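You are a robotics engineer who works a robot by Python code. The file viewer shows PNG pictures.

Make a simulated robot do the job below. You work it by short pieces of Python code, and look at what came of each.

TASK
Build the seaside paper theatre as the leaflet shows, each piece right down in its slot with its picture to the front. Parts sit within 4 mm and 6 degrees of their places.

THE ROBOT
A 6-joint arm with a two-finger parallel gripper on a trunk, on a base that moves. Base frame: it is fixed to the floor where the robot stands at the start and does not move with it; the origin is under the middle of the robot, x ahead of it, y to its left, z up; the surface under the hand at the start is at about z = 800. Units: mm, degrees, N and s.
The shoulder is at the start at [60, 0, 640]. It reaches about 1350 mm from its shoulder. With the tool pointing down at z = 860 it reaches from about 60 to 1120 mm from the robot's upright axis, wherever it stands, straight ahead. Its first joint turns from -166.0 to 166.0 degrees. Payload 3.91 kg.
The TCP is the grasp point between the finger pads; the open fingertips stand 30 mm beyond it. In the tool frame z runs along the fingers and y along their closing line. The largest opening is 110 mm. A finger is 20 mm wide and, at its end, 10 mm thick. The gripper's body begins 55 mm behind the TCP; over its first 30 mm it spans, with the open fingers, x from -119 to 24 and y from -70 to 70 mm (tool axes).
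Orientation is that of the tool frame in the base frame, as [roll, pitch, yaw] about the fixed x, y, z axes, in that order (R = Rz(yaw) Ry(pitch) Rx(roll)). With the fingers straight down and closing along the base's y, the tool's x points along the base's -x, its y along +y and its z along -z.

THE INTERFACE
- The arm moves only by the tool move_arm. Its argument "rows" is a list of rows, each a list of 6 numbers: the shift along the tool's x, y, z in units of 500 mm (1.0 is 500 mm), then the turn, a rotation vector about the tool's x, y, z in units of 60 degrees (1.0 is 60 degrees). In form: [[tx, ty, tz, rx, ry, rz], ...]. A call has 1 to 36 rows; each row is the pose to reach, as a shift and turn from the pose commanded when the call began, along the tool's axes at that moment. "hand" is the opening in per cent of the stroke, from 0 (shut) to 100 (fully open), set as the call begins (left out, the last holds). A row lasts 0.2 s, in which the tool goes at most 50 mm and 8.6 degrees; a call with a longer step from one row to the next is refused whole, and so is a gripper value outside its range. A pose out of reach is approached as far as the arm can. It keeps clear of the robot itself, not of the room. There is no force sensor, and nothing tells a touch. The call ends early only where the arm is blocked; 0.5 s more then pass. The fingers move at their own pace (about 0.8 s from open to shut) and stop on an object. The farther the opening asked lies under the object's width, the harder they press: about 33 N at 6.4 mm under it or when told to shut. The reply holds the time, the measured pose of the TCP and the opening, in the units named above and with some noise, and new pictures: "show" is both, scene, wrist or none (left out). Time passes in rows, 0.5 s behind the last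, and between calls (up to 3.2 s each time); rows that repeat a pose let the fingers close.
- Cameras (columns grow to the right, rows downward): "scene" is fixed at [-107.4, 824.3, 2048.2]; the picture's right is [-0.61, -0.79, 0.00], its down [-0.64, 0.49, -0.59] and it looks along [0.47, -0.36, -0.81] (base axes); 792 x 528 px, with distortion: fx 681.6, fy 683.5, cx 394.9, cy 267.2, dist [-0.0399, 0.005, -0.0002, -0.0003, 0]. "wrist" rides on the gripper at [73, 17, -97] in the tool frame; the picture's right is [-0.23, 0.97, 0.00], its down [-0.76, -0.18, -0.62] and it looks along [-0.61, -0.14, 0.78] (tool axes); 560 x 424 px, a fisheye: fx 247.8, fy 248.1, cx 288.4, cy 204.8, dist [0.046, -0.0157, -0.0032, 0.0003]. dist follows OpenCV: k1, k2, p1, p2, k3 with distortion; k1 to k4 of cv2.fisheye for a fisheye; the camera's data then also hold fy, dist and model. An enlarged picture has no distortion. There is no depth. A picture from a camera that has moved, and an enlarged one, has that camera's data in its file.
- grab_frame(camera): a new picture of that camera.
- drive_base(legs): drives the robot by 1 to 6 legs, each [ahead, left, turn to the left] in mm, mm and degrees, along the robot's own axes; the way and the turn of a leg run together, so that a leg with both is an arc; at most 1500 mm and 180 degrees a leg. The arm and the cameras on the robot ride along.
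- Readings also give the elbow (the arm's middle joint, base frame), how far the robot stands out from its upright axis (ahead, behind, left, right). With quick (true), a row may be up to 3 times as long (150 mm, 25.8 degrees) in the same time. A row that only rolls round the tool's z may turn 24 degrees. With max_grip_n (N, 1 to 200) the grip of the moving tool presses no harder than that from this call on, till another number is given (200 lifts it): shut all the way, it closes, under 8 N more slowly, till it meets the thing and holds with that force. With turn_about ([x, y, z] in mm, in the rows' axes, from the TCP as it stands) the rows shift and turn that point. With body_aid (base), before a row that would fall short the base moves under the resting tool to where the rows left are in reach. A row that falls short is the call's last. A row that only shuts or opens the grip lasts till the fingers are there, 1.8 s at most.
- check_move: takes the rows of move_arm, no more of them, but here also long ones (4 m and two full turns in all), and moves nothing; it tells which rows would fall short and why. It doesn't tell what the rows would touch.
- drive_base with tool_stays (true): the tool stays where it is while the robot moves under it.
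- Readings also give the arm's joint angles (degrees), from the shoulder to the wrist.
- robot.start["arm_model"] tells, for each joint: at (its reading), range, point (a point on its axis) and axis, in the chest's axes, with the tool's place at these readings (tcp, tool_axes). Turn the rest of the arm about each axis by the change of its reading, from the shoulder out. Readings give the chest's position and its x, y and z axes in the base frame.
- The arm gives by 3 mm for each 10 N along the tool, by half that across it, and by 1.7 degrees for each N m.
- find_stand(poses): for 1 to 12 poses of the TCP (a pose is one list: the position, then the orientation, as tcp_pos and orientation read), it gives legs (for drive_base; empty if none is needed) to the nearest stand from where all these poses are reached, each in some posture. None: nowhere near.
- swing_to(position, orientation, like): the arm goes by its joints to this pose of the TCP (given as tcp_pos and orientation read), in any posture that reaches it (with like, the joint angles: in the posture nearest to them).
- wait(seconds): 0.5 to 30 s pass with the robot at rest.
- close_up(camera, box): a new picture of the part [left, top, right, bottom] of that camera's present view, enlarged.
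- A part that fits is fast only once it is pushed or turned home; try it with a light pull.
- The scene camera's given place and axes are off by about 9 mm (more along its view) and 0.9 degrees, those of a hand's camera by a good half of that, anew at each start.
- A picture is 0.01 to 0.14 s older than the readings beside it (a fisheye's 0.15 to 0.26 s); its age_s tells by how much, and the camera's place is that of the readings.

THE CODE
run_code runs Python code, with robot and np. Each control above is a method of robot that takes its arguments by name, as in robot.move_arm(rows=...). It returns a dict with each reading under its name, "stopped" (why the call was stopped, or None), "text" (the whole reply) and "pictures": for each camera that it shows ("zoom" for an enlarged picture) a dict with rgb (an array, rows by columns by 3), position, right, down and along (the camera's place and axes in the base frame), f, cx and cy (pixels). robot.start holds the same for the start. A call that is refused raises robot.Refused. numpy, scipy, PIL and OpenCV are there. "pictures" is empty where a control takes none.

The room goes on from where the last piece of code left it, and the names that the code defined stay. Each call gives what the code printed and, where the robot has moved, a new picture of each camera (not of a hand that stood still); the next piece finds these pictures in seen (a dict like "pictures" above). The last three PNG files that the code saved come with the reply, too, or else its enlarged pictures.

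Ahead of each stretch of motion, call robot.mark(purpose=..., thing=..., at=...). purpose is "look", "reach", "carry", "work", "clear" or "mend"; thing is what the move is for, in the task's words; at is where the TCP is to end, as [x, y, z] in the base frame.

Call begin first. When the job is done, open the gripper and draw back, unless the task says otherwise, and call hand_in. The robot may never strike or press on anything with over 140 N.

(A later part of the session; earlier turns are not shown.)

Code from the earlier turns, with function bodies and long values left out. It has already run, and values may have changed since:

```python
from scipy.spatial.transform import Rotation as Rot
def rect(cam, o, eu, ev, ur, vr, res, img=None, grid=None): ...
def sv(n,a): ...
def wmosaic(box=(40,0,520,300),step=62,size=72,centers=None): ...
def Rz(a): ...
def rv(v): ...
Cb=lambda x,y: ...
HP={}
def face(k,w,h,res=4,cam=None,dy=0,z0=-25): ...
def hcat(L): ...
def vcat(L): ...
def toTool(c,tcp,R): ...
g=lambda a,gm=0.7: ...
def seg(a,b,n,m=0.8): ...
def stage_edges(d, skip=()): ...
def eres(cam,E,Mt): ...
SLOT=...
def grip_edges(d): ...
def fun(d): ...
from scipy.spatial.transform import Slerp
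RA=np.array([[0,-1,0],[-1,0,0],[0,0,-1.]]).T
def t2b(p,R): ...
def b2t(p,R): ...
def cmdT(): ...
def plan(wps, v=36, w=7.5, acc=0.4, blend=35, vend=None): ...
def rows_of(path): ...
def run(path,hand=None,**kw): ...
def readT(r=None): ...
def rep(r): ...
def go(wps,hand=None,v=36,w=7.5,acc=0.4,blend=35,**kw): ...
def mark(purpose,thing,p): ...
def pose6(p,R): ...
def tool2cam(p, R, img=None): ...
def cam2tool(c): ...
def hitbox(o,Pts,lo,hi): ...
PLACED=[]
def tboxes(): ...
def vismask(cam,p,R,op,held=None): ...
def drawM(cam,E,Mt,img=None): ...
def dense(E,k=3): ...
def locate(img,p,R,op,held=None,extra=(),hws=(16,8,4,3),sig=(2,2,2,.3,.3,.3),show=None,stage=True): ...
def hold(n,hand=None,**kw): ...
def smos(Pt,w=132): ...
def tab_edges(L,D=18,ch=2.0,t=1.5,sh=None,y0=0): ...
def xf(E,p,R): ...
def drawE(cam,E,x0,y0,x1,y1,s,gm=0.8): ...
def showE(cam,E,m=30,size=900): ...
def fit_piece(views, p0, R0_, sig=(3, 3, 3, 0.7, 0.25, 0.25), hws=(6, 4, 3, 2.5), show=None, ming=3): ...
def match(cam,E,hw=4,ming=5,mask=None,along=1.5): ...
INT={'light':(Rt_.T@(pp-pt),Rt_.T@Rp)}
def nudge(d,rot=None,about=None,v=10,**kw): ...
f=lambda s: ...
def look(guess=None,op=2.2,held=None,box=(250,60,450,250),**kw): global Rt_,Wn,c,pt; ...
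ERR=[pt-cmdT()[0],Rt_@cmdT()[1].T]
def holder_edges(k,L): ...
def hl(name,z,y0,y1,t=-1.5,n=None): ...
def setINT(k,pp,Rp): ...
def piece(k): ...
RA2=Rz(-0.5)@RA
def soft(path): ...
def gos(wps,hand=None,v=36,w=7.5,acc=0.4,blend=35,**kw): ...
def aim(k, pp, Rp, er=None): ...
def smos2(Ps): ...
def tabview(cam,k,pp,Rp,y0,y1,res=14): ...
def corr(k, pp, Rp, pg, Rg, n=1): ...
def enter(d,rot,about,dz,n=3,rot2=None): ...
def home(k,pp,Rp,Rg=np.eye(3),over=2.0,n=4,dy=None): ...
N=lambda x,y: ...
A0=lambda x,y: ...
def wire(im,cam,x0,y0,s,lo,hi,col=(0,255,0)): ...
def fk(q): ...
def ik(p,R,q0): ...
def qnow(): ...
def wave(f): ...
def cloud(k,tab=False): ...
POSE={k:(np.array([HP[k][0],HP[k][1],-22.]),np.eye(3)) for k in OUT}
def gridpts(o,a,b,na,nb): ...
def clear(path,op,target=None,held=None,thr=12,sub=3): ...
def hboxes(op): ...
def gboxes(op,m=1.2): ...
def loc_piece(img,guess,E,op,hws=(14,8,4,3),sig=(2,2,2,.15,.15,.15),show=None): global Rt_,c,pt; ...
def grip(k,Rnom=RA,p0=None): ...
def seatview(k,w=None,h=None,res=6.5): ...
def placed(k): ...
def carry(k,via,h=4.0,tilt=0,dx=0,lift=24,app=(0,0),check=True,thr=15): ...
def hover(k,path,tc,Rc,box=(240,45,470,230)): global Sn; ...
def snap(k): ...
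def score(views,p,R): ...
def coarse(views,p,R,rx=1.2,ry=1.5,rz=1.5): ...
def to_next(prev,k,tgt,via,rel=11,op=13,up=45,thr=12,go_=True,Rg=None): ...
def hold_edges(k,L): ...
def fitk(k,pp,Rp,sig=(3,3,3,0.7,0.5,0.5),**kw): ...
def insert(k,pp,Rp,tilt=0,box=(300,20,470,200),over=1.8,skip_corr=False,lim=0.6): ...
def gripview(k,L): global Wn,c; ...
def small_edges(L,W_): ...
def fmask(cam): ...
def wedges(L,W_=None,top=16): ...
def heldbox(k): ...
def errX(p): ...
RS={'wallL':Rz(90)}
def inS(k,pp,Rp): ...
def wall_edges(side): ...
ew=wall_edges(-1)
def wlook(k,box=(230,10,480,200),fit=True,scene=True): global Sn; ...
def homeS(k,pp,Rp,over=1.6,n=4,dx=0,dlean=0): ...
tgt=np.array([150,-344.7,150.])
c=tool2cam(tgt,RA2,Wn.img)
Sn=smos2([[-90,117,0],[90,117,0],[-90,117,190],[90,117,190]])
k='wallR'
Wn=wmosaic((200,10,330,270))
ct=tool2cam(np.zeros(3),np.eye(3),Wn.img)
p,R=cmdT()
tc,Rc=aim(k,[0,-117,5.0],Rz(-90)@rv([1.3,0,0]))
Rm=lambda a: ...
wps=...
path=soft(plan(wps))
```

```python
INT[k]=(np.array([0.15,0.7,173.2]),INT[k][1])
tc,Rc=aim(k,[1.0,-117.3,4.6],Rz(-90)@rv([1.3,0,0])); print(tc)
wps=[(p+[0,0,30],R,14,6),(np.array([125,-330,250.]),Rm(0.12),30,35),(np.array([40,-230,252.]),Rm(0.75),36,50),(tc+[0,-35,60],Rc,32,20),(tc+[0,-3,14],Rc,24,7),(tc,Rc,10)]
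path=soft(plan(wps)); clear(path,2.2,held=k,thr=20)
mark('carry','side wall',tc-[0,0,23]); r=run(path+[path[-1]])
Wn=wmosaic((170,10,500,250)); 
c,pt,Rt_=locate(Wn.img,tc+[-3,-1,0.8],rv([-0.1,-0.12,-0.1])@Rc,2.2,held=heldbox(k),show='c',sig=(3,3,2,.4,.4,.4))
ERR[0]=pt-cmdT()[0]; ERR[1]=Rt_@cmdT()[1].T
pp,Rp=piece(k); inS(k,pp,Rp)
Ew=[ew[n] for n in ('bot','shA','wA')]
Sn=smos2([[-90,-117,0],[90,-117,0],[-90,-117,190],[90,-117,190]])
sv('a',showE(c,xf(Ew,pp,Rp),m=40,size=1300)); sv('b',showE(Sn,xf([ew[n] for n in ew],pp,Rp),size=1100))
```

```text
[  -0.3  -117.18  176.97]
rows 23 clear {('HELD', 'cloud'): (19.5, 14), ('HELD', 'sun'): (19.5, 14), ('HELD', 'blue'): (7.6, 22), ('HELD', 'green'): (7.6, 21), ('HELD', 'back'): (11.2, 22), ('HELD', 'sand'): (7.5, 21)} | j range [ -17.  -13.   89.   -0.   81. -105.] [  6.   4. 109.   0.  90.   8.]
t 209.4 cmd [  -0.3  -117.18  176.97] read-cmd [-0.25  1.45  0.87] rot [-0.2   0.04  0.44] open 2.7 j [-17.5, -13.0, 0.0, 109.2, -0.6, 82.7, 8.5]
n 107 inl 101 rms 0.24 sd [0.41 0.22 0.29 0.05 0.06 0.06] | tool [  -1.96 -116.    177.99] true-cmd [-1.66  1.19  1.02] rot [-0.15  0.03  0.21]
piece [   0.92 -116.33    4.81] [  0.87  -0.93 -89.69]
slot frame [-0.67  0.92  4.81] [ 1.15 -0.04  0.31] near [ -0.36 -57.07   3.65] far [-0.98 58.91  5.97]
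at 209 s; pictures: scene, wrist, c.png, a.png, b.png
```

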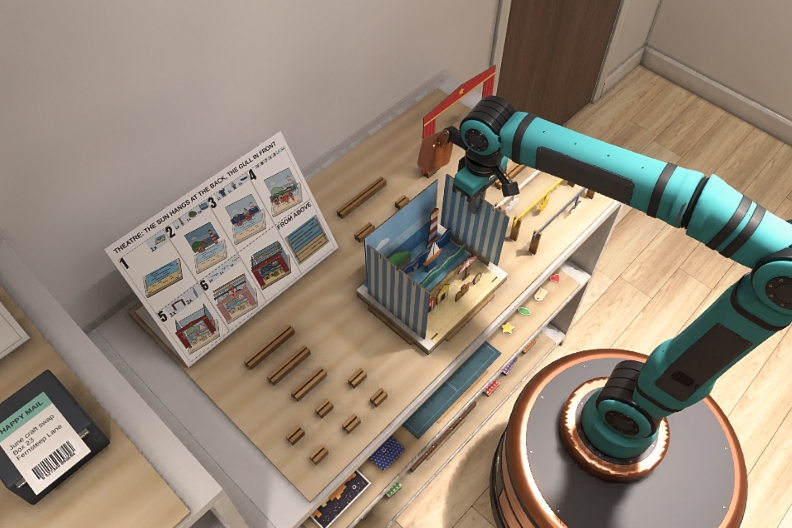

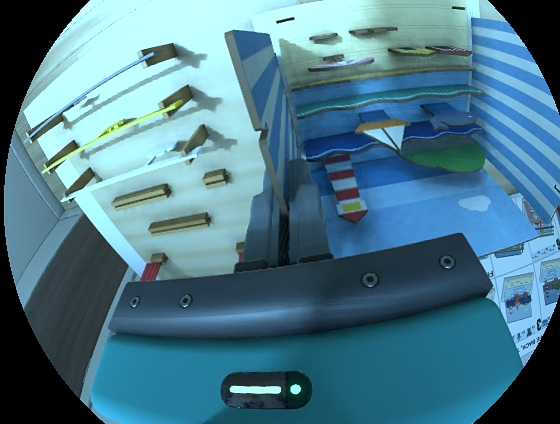

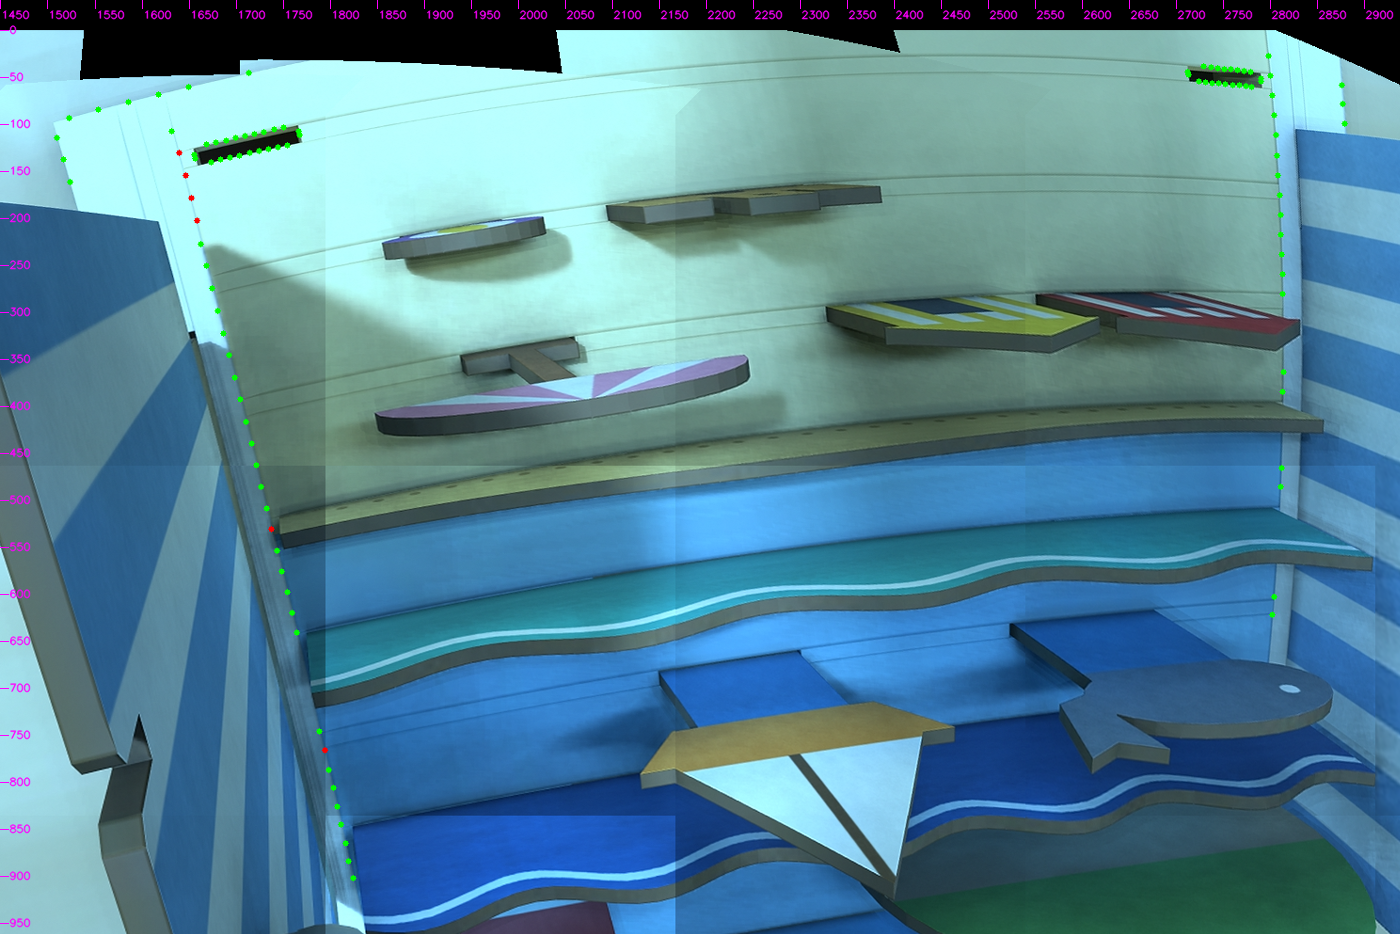

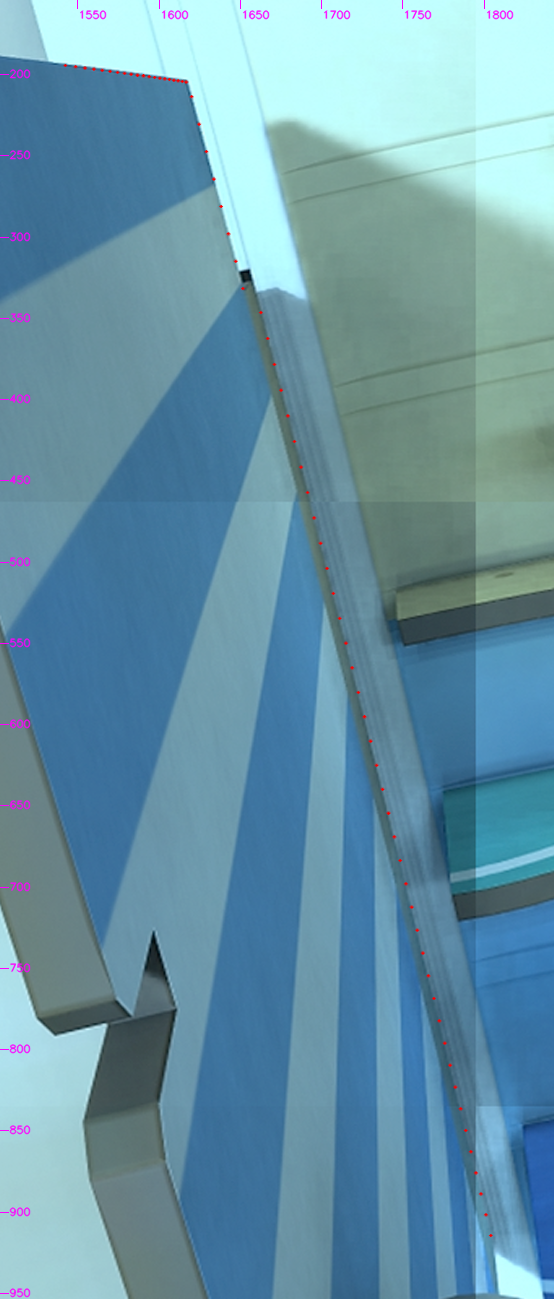

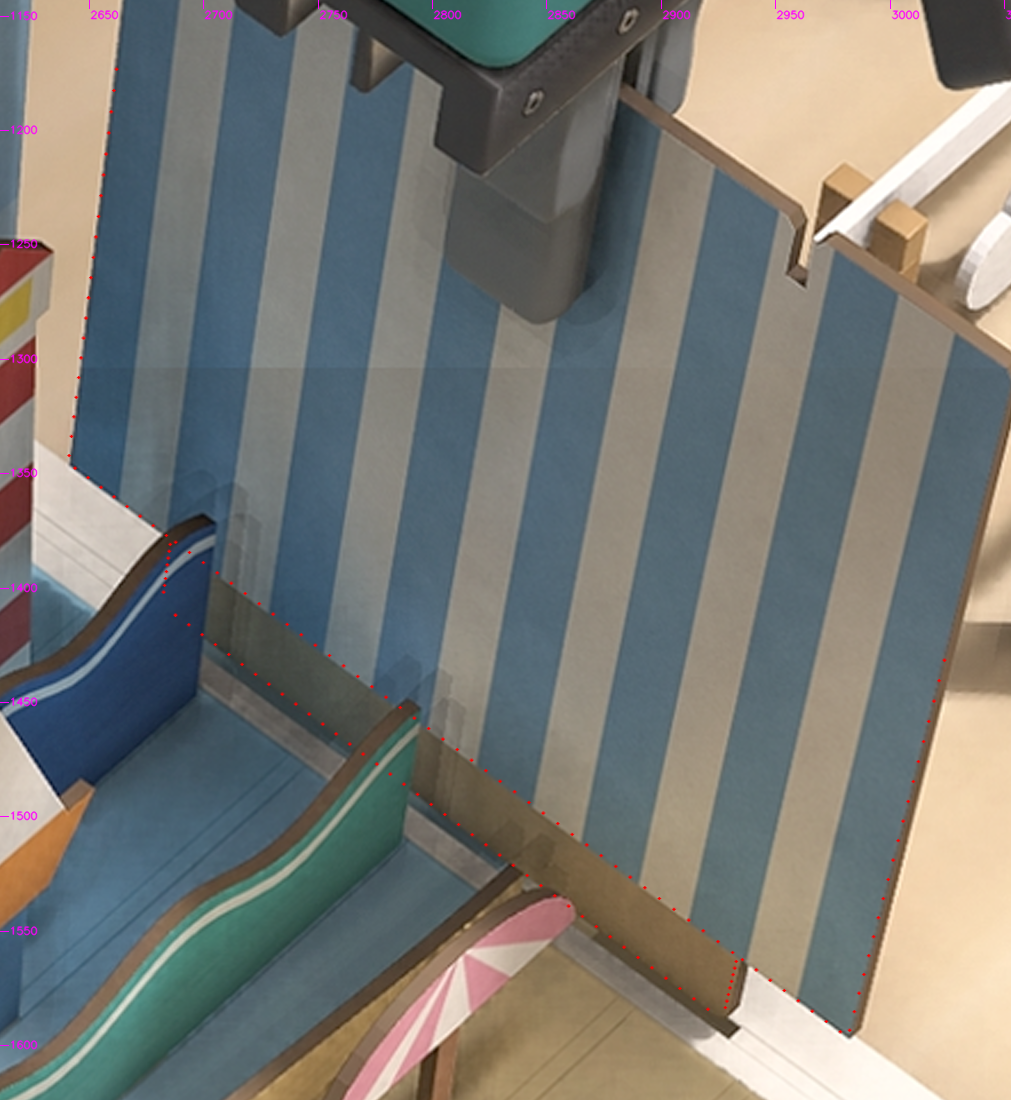

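```python
Es=[ew[n] for n in ('shA','shB','vA','wA','wB')]+[hl('sh',18,-59,0,n=20),hl('sh2',18,10,40,n=10)]
pp1,Rp1=fit_piece([(c,Ew,0.4,None),(Sn,Es,0.5,None)],pp,Rp,hws=(3,2.5,2),sig=(1,1,1.,.2,.2,.3),ming=2); inS(k,pp1,Rp1)
def slotE(k):
    x,y,L=SLOT[k]; return xf([('s',)+seg([s*1.7,-L/2,0],[s*1.7,L/2,0],40,0.1)+(None,) for s in (1,-1)],np.array([x,y,0.]),RS[k])
E_=xf(Ew[:1],pp1,Rp1)
sv('a',hcat([g(drawE(c,slotE(k),1620,290,1700,400,8),0.8),g(drawE(c,E_,1620,290,1700,400,8),0.8)]))
sv('b',hcat([g(drawE(c,slotE(k),1755,840,1835,950,8),0.7),g(drawE(c,E_,1755,840,1835,950,8),0.7)]))
sv('c',g(rect(Sn,[0,-115.5,0],[-1,0,0],[0,0,1],(-100,100),(-15,40),6,grid=10),0.8))
```

```text
bot:37 -0.04/0.33 shA:8 -0.09/0.08 wA:20 0.03/0.05
   shA:8 -0.16/0.12 shB:7 -0.38/0.04 vA:7 -0.88/0.08 wA:20 -0.10/0.38 wB:20 0.18/0.05 sh:20 0.13/0.07 sh2:9 0.07/0.09
piece [   0.53 -116.37    4.69] rot [  0.53  -0.95 -89.72] sd [0.03 0.01 0.06 0.03 0.02 0.01]
slot frame [-0.63  0.53  4.69] [ 0.94 -0.27  0.28] near [ -0.35 -57.47   3.74] far [-0.92 58.52  5.64]
at 209 s; pictures: a.png, b.png, c.png
```

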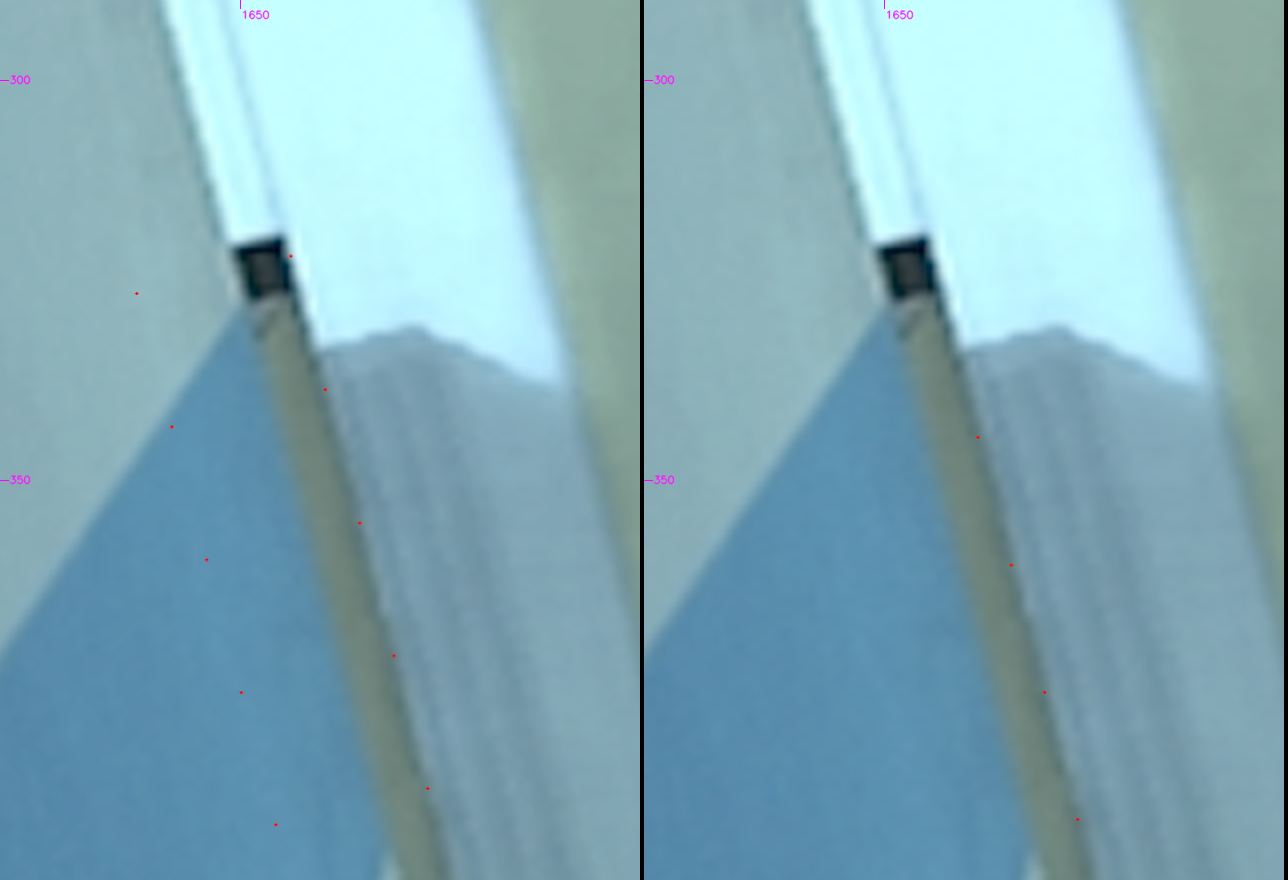

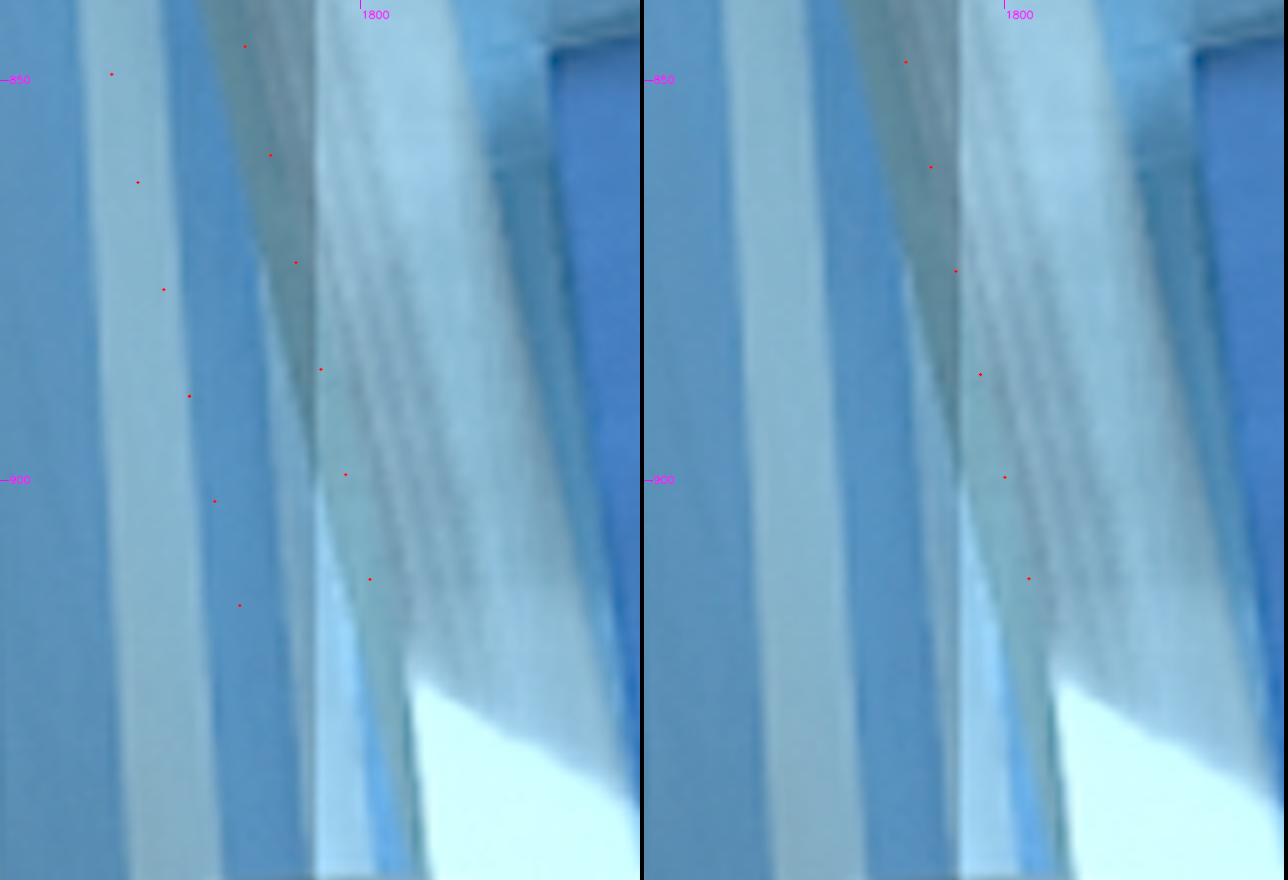

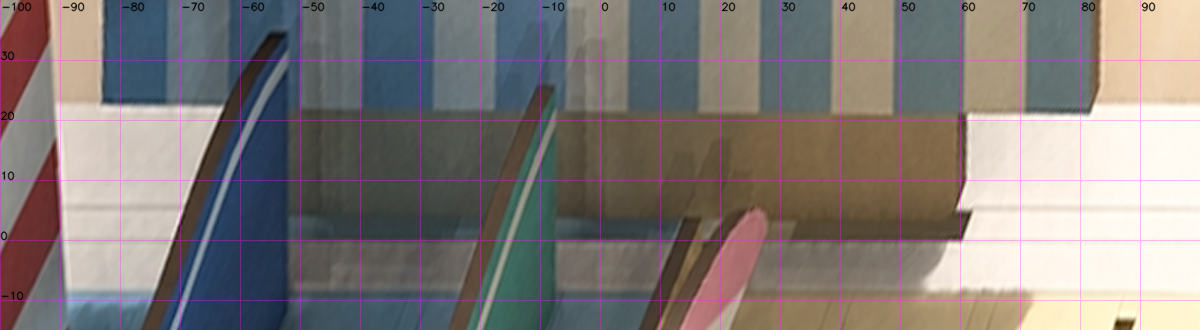

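```python
setINT(k,pp1,Rp1)
corr(k,pp1,Rp1,[0.2,-117.35,1.9],Rz(-89.95)@rv([1.2,-0.27,0]),n=2)
pp,Rp=wlook(k,box=(230,0,500,200))
E_=xf(Ew[:2],pp,Rp)
sv('a',hcat([g(drawE(c,slotE(k),1620,290,1700,400,8),0.8),g(drawE(c,E_,1620,290,1700,400,8),0.8)]))
sv('c',g(rect(Sn,[0,-115.5,0],[-1,0,0],[0,0,1],(-100,100),(-15,40),6,grid=10),0.8))
```

```text
t 210.2 cmd [  -1.41 -118.15  174.17] read-cmd [0.31 0.78 0.96] rot [-0.2   0.3  -0.03] open 2.7 j [-17.4, -13.0, 0.0, 109.5, -0.6, 82.5, 8.9]
n 139 inl 129 rms 0.26 sd [0.37 0.21 0.26 0.04 0.06 0.05] | tool [  -3.57 -116.89  175.42] true-cmd [-2.15  1.26  1.25] rot [-0.1  0.3 -0.1]
piece [  -1.11 -117.15    2.11] [  0.55  -0.91 -90.25]
slot frame [ 0.15 -1.11  2.11] [ 0.93 -0.23 -0.25] near [ -0.1  -59.1    1.17] far [ 0.41 56.88  3.06]
   bot:39 0.08/0.56 shA:8 -0.39/0.20 wA:20 0.03/0.08
   shA:8 0.08/0.13 shB:6 -0.61/0.20 vA:5 -0.79/0.23 wA:1 -1.74/0.00 wB:20 0.01/0.54 sh:20 0.18/0.13 sh2:9 -0.20/0.08
piece [  -1.07 -116.69    2.87] rot [  0.91  -0.77 -90.  ] sd [0.03 0.01 0.06 0.04 0.03 0.02]
slot frame [-0.31 -1.07  2.87] [ 1.07  0.09 -0.01] near [ -0.32 -59.06   1.79] far [-0.31 56.92  3.95]
at 210 s; pictures: scene, wrist, a.png, c.png
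```

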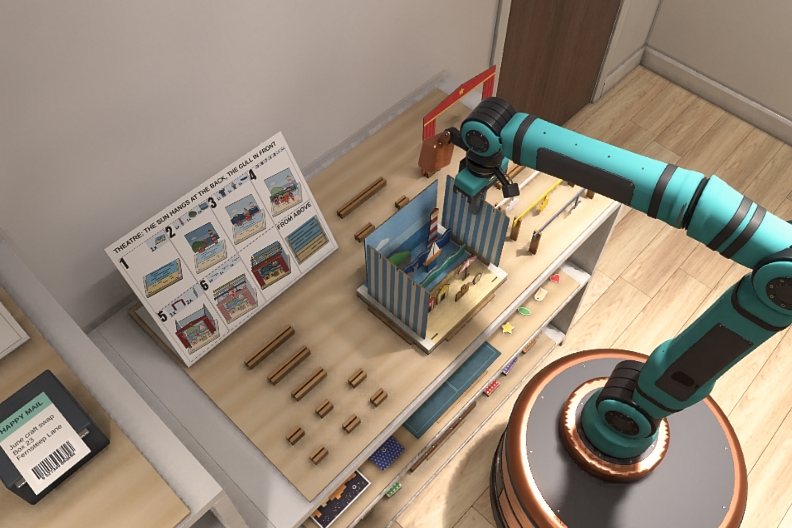

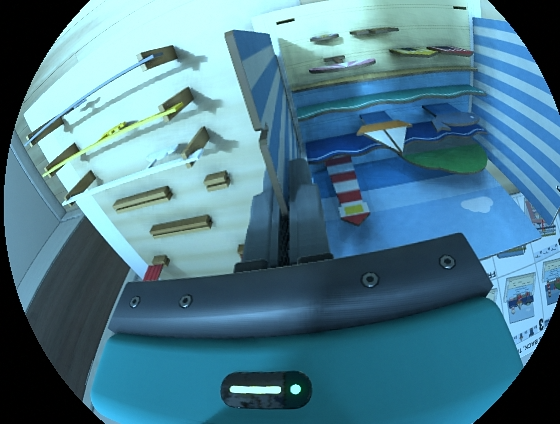

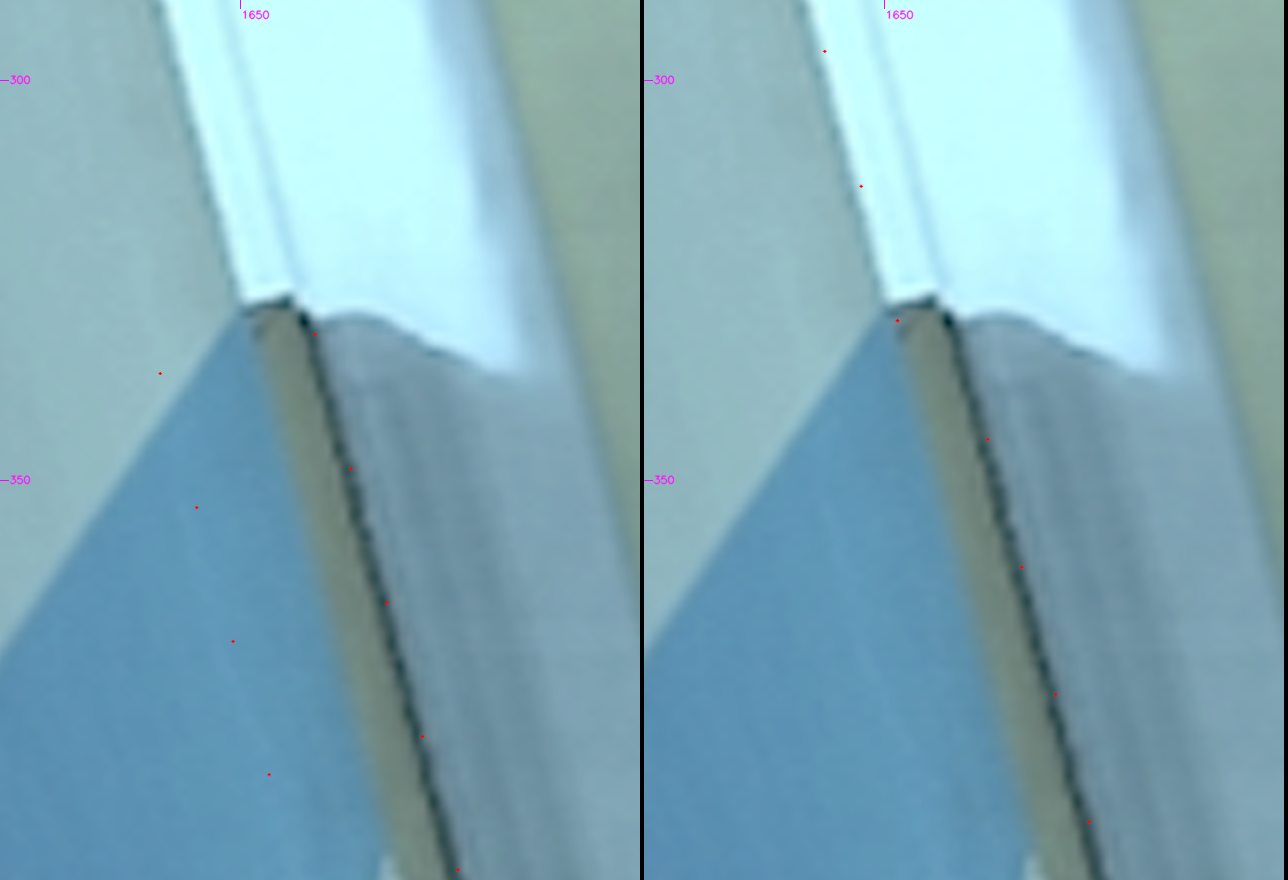

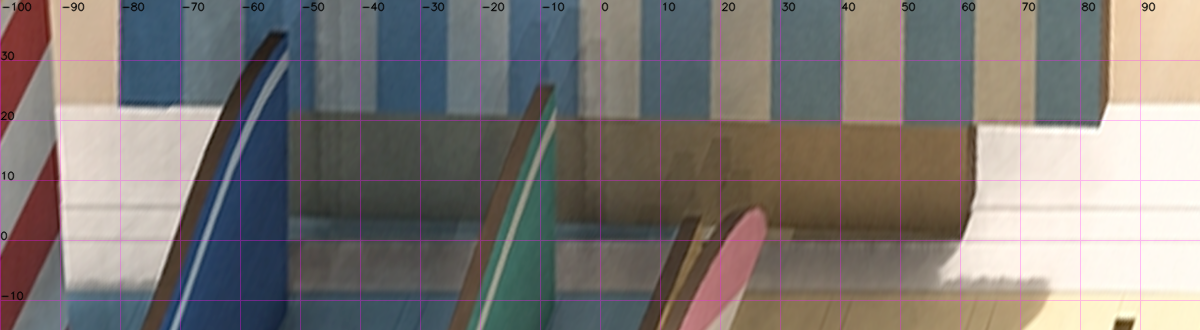

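```python
p,R=cmdT()
path=[(p+[0.6,0.05,-0.3],R),(p+[0.9,0.08,-1.3],R),(p+[1.0,0.1,-2.6],R),(p+[1.0,0.15,-4.2],R),(p+[1.0,0.2,-6],R)]
run(soft(path))
pp,Rp=wlook(k,box=(230,0,500,200),fit=False)
sv('c',g(rect(Sn,[0,-115.5,0],[-1,0,0],[0,0,1],(-100,100),(-15,40),6,grid=10),0.8))
```

```text
t 212.0 cmd [  -0.41 -117.95  168.17] read-cmd [ 0.24  0.74 -0.44] rot [-0.    0.3   0.07] open 2.7 j [-17.2, -12.9, 0.0, 110.1, -0.3, 81.7, 8.7]
n 124 inl 115 rms 0.28 sd [0.34 0.19 0.25 0.04 0.05 0.05] | tool [  -2.98 -117.2   168.93] true-cmd [-2.57  0.75  0.76] rot [ 0.06  0.06 -0.06]
piece [   0.2  -116.97   -4.36] [  0.87  -0.97 -90.22]
slot frame [-0.03  0.2  -4.36] [ 1.17 -0.06 -0.22] near [ -0.25 -57.79  -5.54] far [ 0.19 58.19 -3.17]
at 212 s; pictures: scene, wrist, c.png
```

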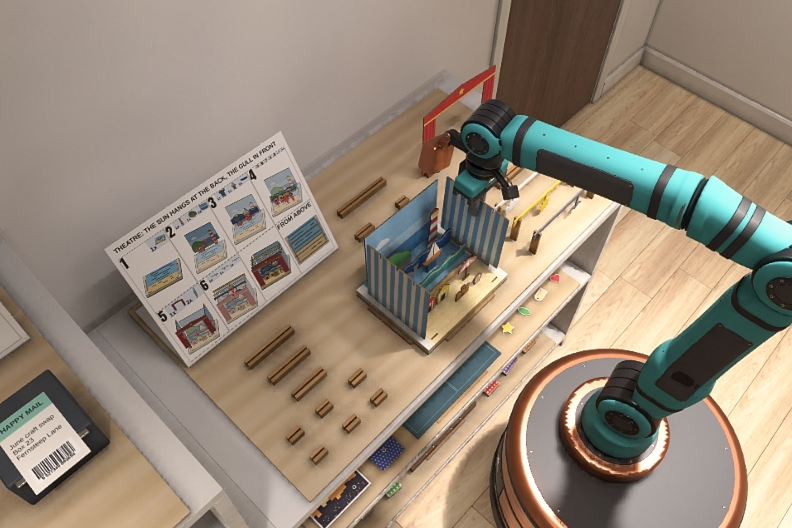

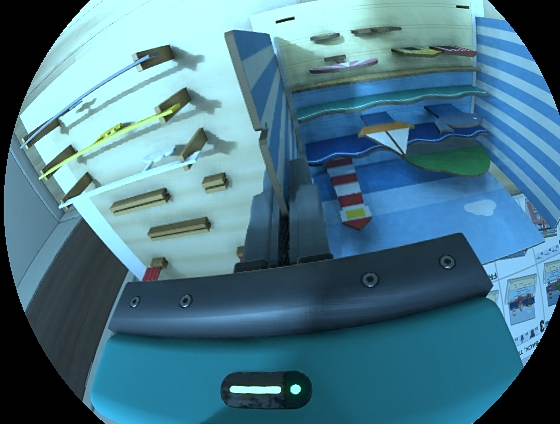

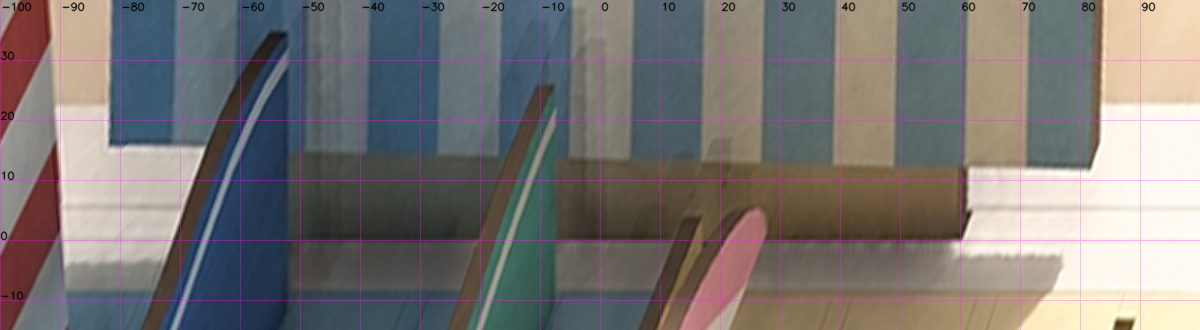

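```python
mark('work','side wall',cmdT()[0]+[3,0,-15]); homeS(k,pp,Rp,dx=0,dlean=-0.55)
pp,Rp=wlook(k,box=(230,0,500,200),fit=False)
sv('c',g(rect(Sn,[0,-115.5,0],[-1,0,0],[0,0,1],(-100,100),(-15,40),6,grid=10),0.8))
Sa=smos2([[230,-480,-22],[230,-210,-22],[230,-480,200],[230,-210,200]])
sv('a',g(rect(Sa,[228.5,-345,-22],[0,-1,0],rv([0,1.1,0])@[0,0,1],(-140,140),(-5,230),4.5,grid=10),0.8))
```

```text
slot frame [-0.03  0.2  -4.36] [ 1.17 -0.06 -0.22] near [ -0.25 -57.79  -5.54] far [ 0.19 58.19 -3.17]
t 213.2 cmd [   2.92 -116.28  152.95] read-cmd [-0.36  0.36  2.58] rot [0.16 0.13 0.16] open 2.7 j [-17.5, -12.2, 0.0, 110.9, -0.7, 81.1, 8.9]
n 114 inl 105 rms 0.26 sd [0.3  0.18 0.23 0.04 0.05 0.05] | tool [   0.95 -115.88  155.44] true-cmd [-1.97  0.41  2.49] rot [ 0.17  0.04 -0.01]
piece [   0.67 -116.98  -17.88] [ -0.38  -0.42 -90.16]
slot frame [ -0.02   0.67 -17.88] [ 0.03 -0.51 -0.16] near [ -0.18 -57.33 -17.91] far [  0.14  58.67 -17.85]
at 213 s; pictures: scene, wrist, c.png, a.png
```

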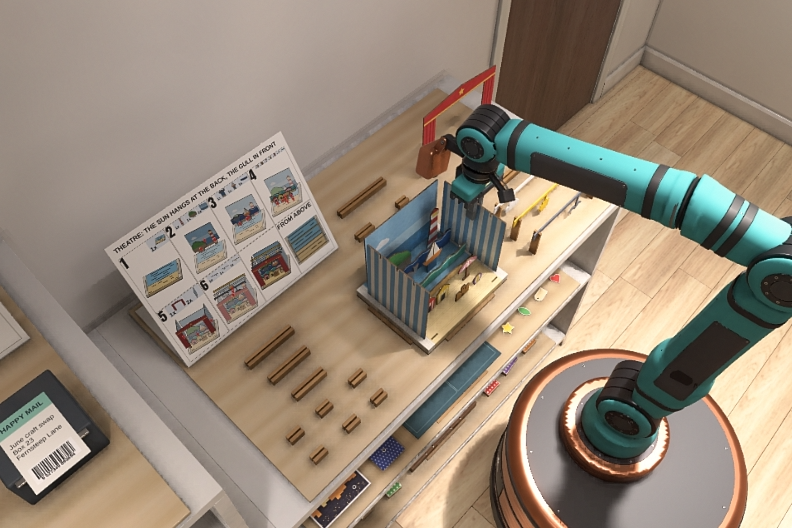

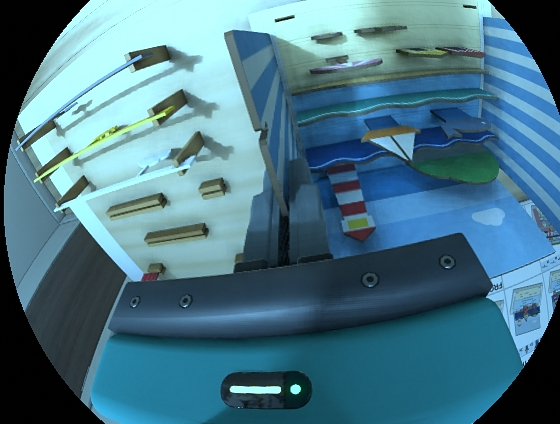

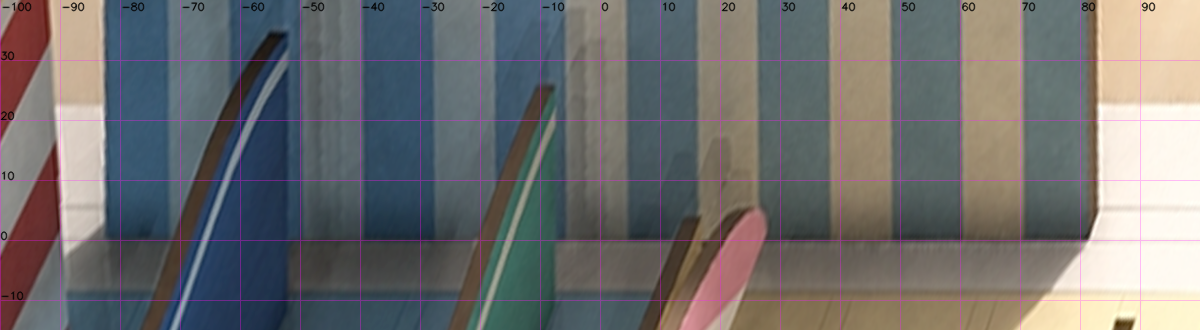

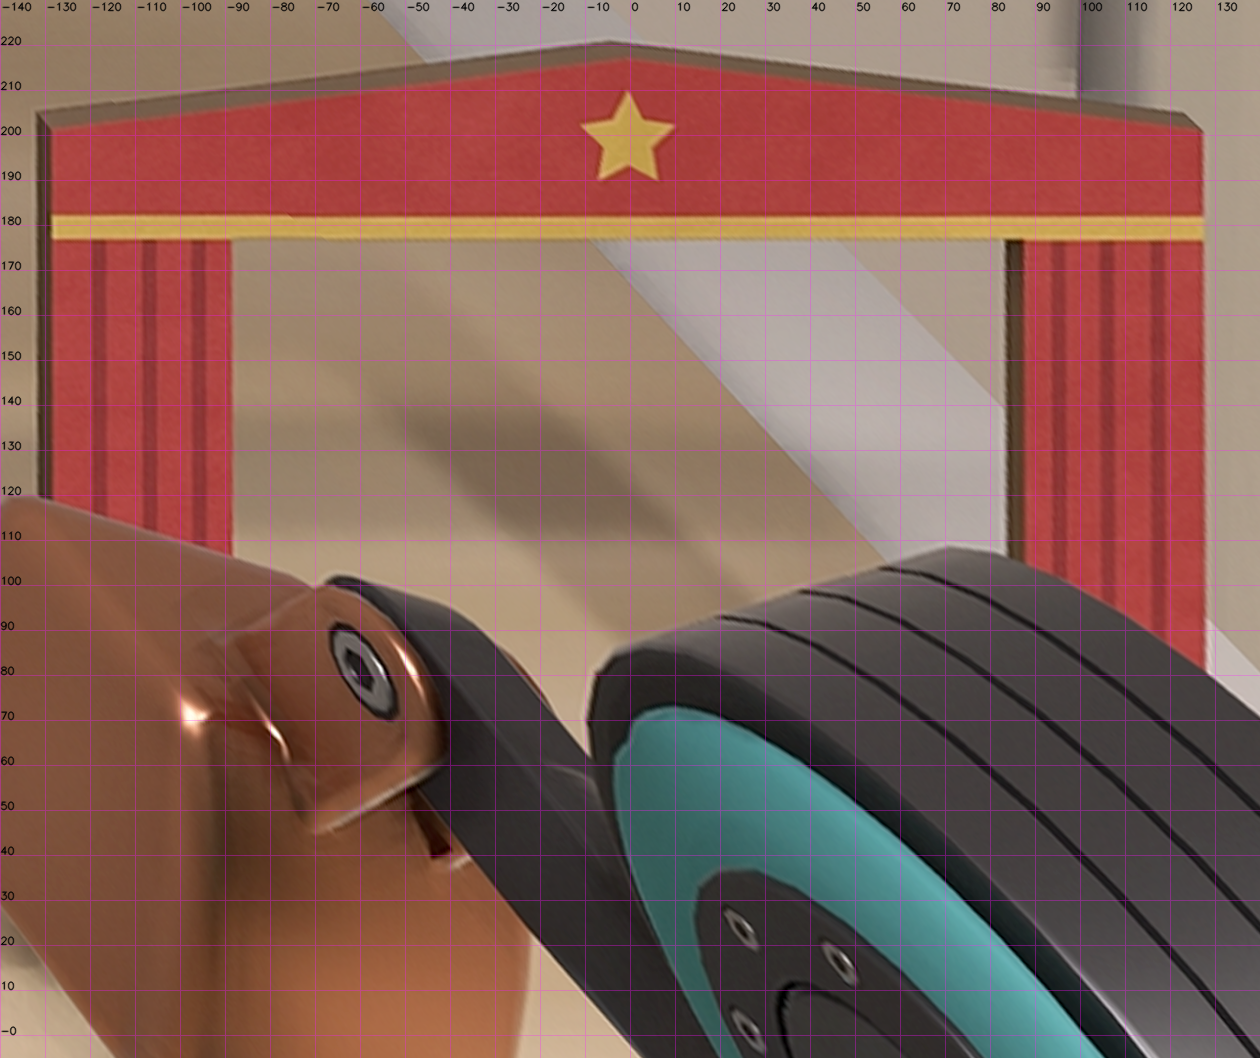

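```python
POSE['wallR']=(np.array([0,-117,-18.]),Rz(-90))
p,R=cmdT()
tgt=np.array([230,-344.4,183.]); tc=tgt-np.array([0.3,1.2,0.])
path=soft(plan([(p+[0,0,76],R,22,14),(tc+[0,0,70],RA2,36,30),(tc,RA2,16)]))
clear(path,24,target='arch',thr=25)
mark('clear','side wall',p+[0,0,76]); hold(1,22); PLACED.append('wallR')
mark('reach','red arch',tc); run(path+[path[-1]])
Wn=wmosaic((170,0,420,260)); c=tool2cam(tgt,RA2,Wn.img)
HP['archR']=[230,-442.4]
sv('a',showE(c,holder_edges('archR',22)+xf([hl('beam',177,-128,-10,n=20)],np.array([230,-344.4,-22]),rv([0,1.1,0])),m=160,size=1000))
Sn=smos2([[-90,-117,0],[90,-117,0],[-90,-117,190],[90,-117,190]]); sv('b',g(rect(Sn,[0,-115.5,0],[-1,0,0],[0,0,1],(-100,100),(-15,190),5,grid=10),0.8))
```

```text
rows 24 clear {('tip1', 'wallR'): (10.9, 0), ('fin1', 'wallR'): (11.3, 1), ('tip-1', 'wallR'): (9.7, 0), ('fin-1', 'wallR'): (9.5, 0)} | j range [ -17.  -12.   77.   -1.   81. -103.] [  4.  11. 111.  -0.  93.   9.]
t 213.8 cmd [   2.92 -116.28  152.95] read-cmd [0.26 0.47 0.58] rot [0.06 0.13 0.16] open 24.8 j [-17.4, -12.2, 0.0, 111.1, -0.7, 81.0, 8.9]
t 218.9 cmd [ 229.7 -345.6  183. ] read-cmd [0.67 0.33 1.33] rot [ 0.1  -0.2   0.02] open 24.8 j [4.3, 10.8, 0.0, 83.1, 0.1, 85.8, -102.8]
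at 219 s; pictures: scene, wrist, a.png, b.png
```

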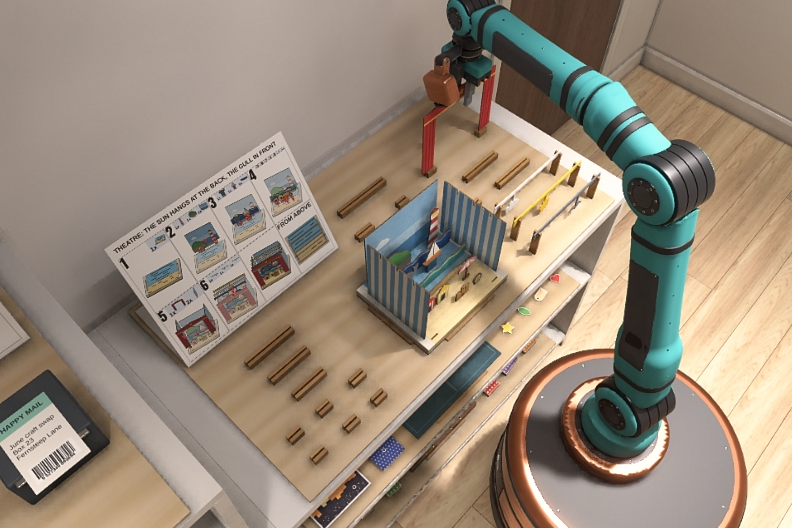

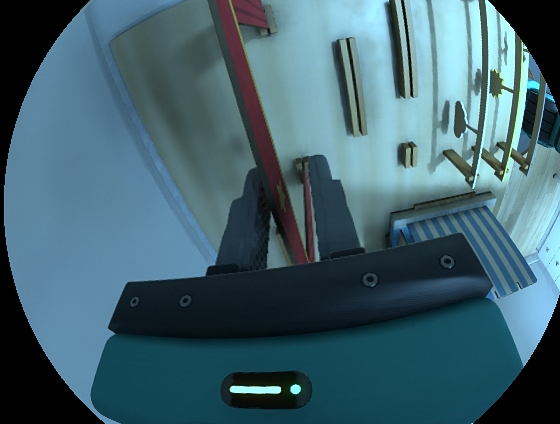

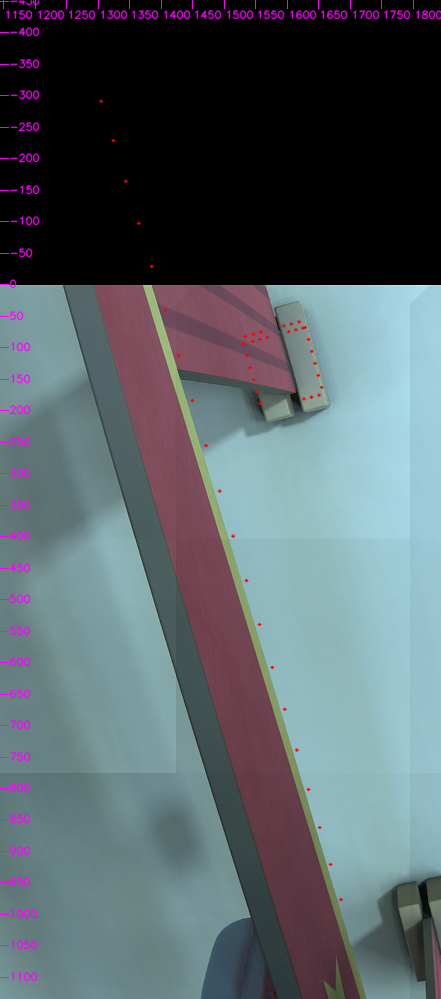

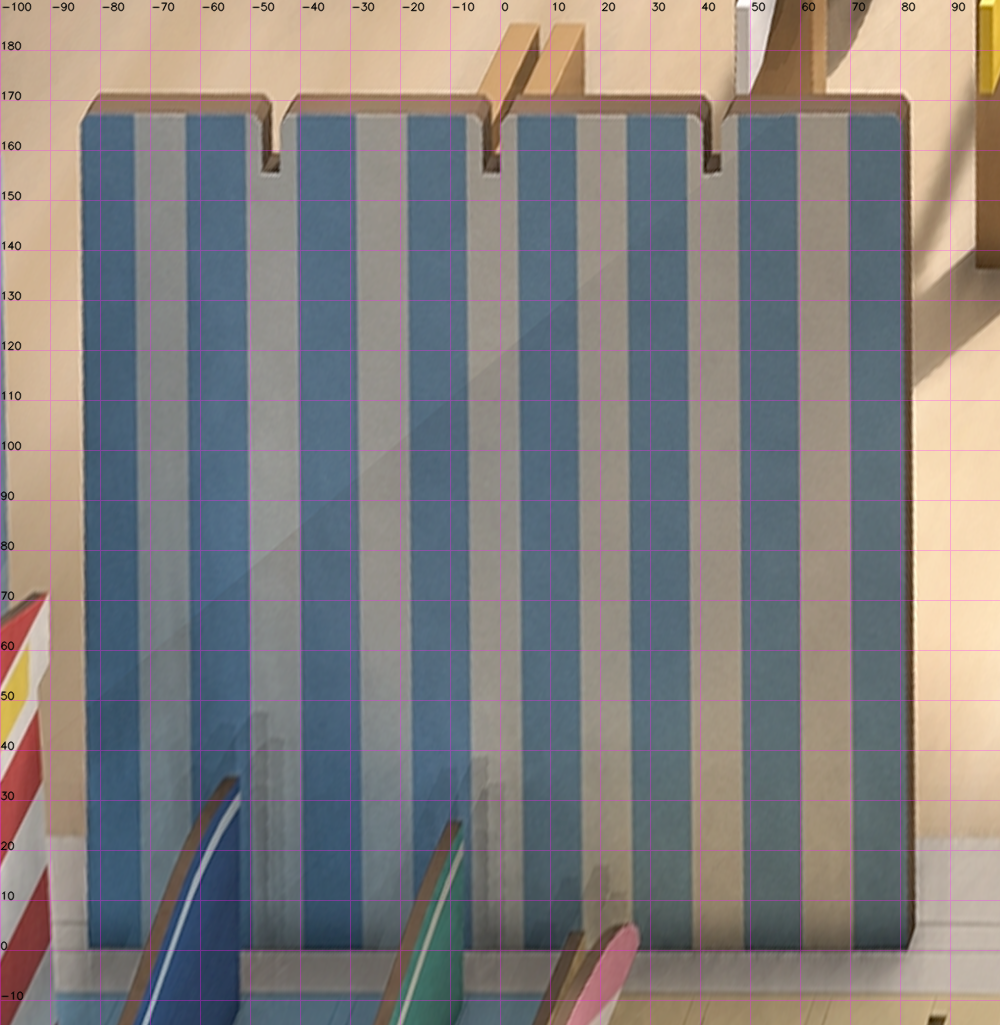

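```python
POSE['wallR']=(np.array([0.4,-117,-18.]),Rz(-90)@rv([0,-0.65,0]))
k='arch'; RS[k]=np.eye(3)
pt,Rt_=tgt.copy(),RA2.copy()
r=grip(k,p0=[230,-344.4,-22])
Wn=wmosaic((200,0,330,270)); ct=tool2cam(np.zeros(3),np.eye(3),Wn.img)
sv('a',g(rect(ct,[0,1.7,0],[1,-0.0079,0],[0,0,-1],(-15,135),(-200,25),5,grid=10),0.7))
INT[k]=(np.array([0,0.75,205.5]),INT['wallL'][1].copy())
p,R=cmdT()
tc,Rc=aim(k,[-92,0,5.0],rv([0.9,0,0])); print(tc)
wps=[(p+[0,0,30],R,14,6),(np.array([205,-342,288.]),R,30,35),(np.array([-125,-305,292.]),Rc,36,55),(np.array([-125,-20,270.]),Rc,36,40),(tc+[-12,0,30],Rc,30,12),(tc+[-1,0,10],Rc,20,5),(tc,Rc,10)]
path=soft(plan(wps)); clear(path,2.2,held=k,thr=30)
```

```text
t 219.5 cmd [ 229.7 -345.6  183. ] read-cmd [1.   0.48 1.13] rot [ 0.1  -0.2   0.12] open 2.2 j [4.3, 10.8, 0.0, 83.0, 0.1, 85.8, -102.8]
in tool [  0.    0.2 205. ]
[-90.    -2.53 209.68]
rows 29 clear {('HELD', 'cloud'): (29.4, 10), ('HELD', 'sun'): (29.9, 12), ('HELD', 'gull'): (28.9, 19), ('HELD', 'wallL'): (8.8, 28), ('HELD', 'wallR'): (9.1, 27), ('HELD', 'ball'): (23.2, 27)} | j range [ -35.  -24.   76.   -0.   86. -109.] [ 10.  11. 110.   1.  98. -64.]
at 220 s; pictures: scene, wrist, a.png
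```

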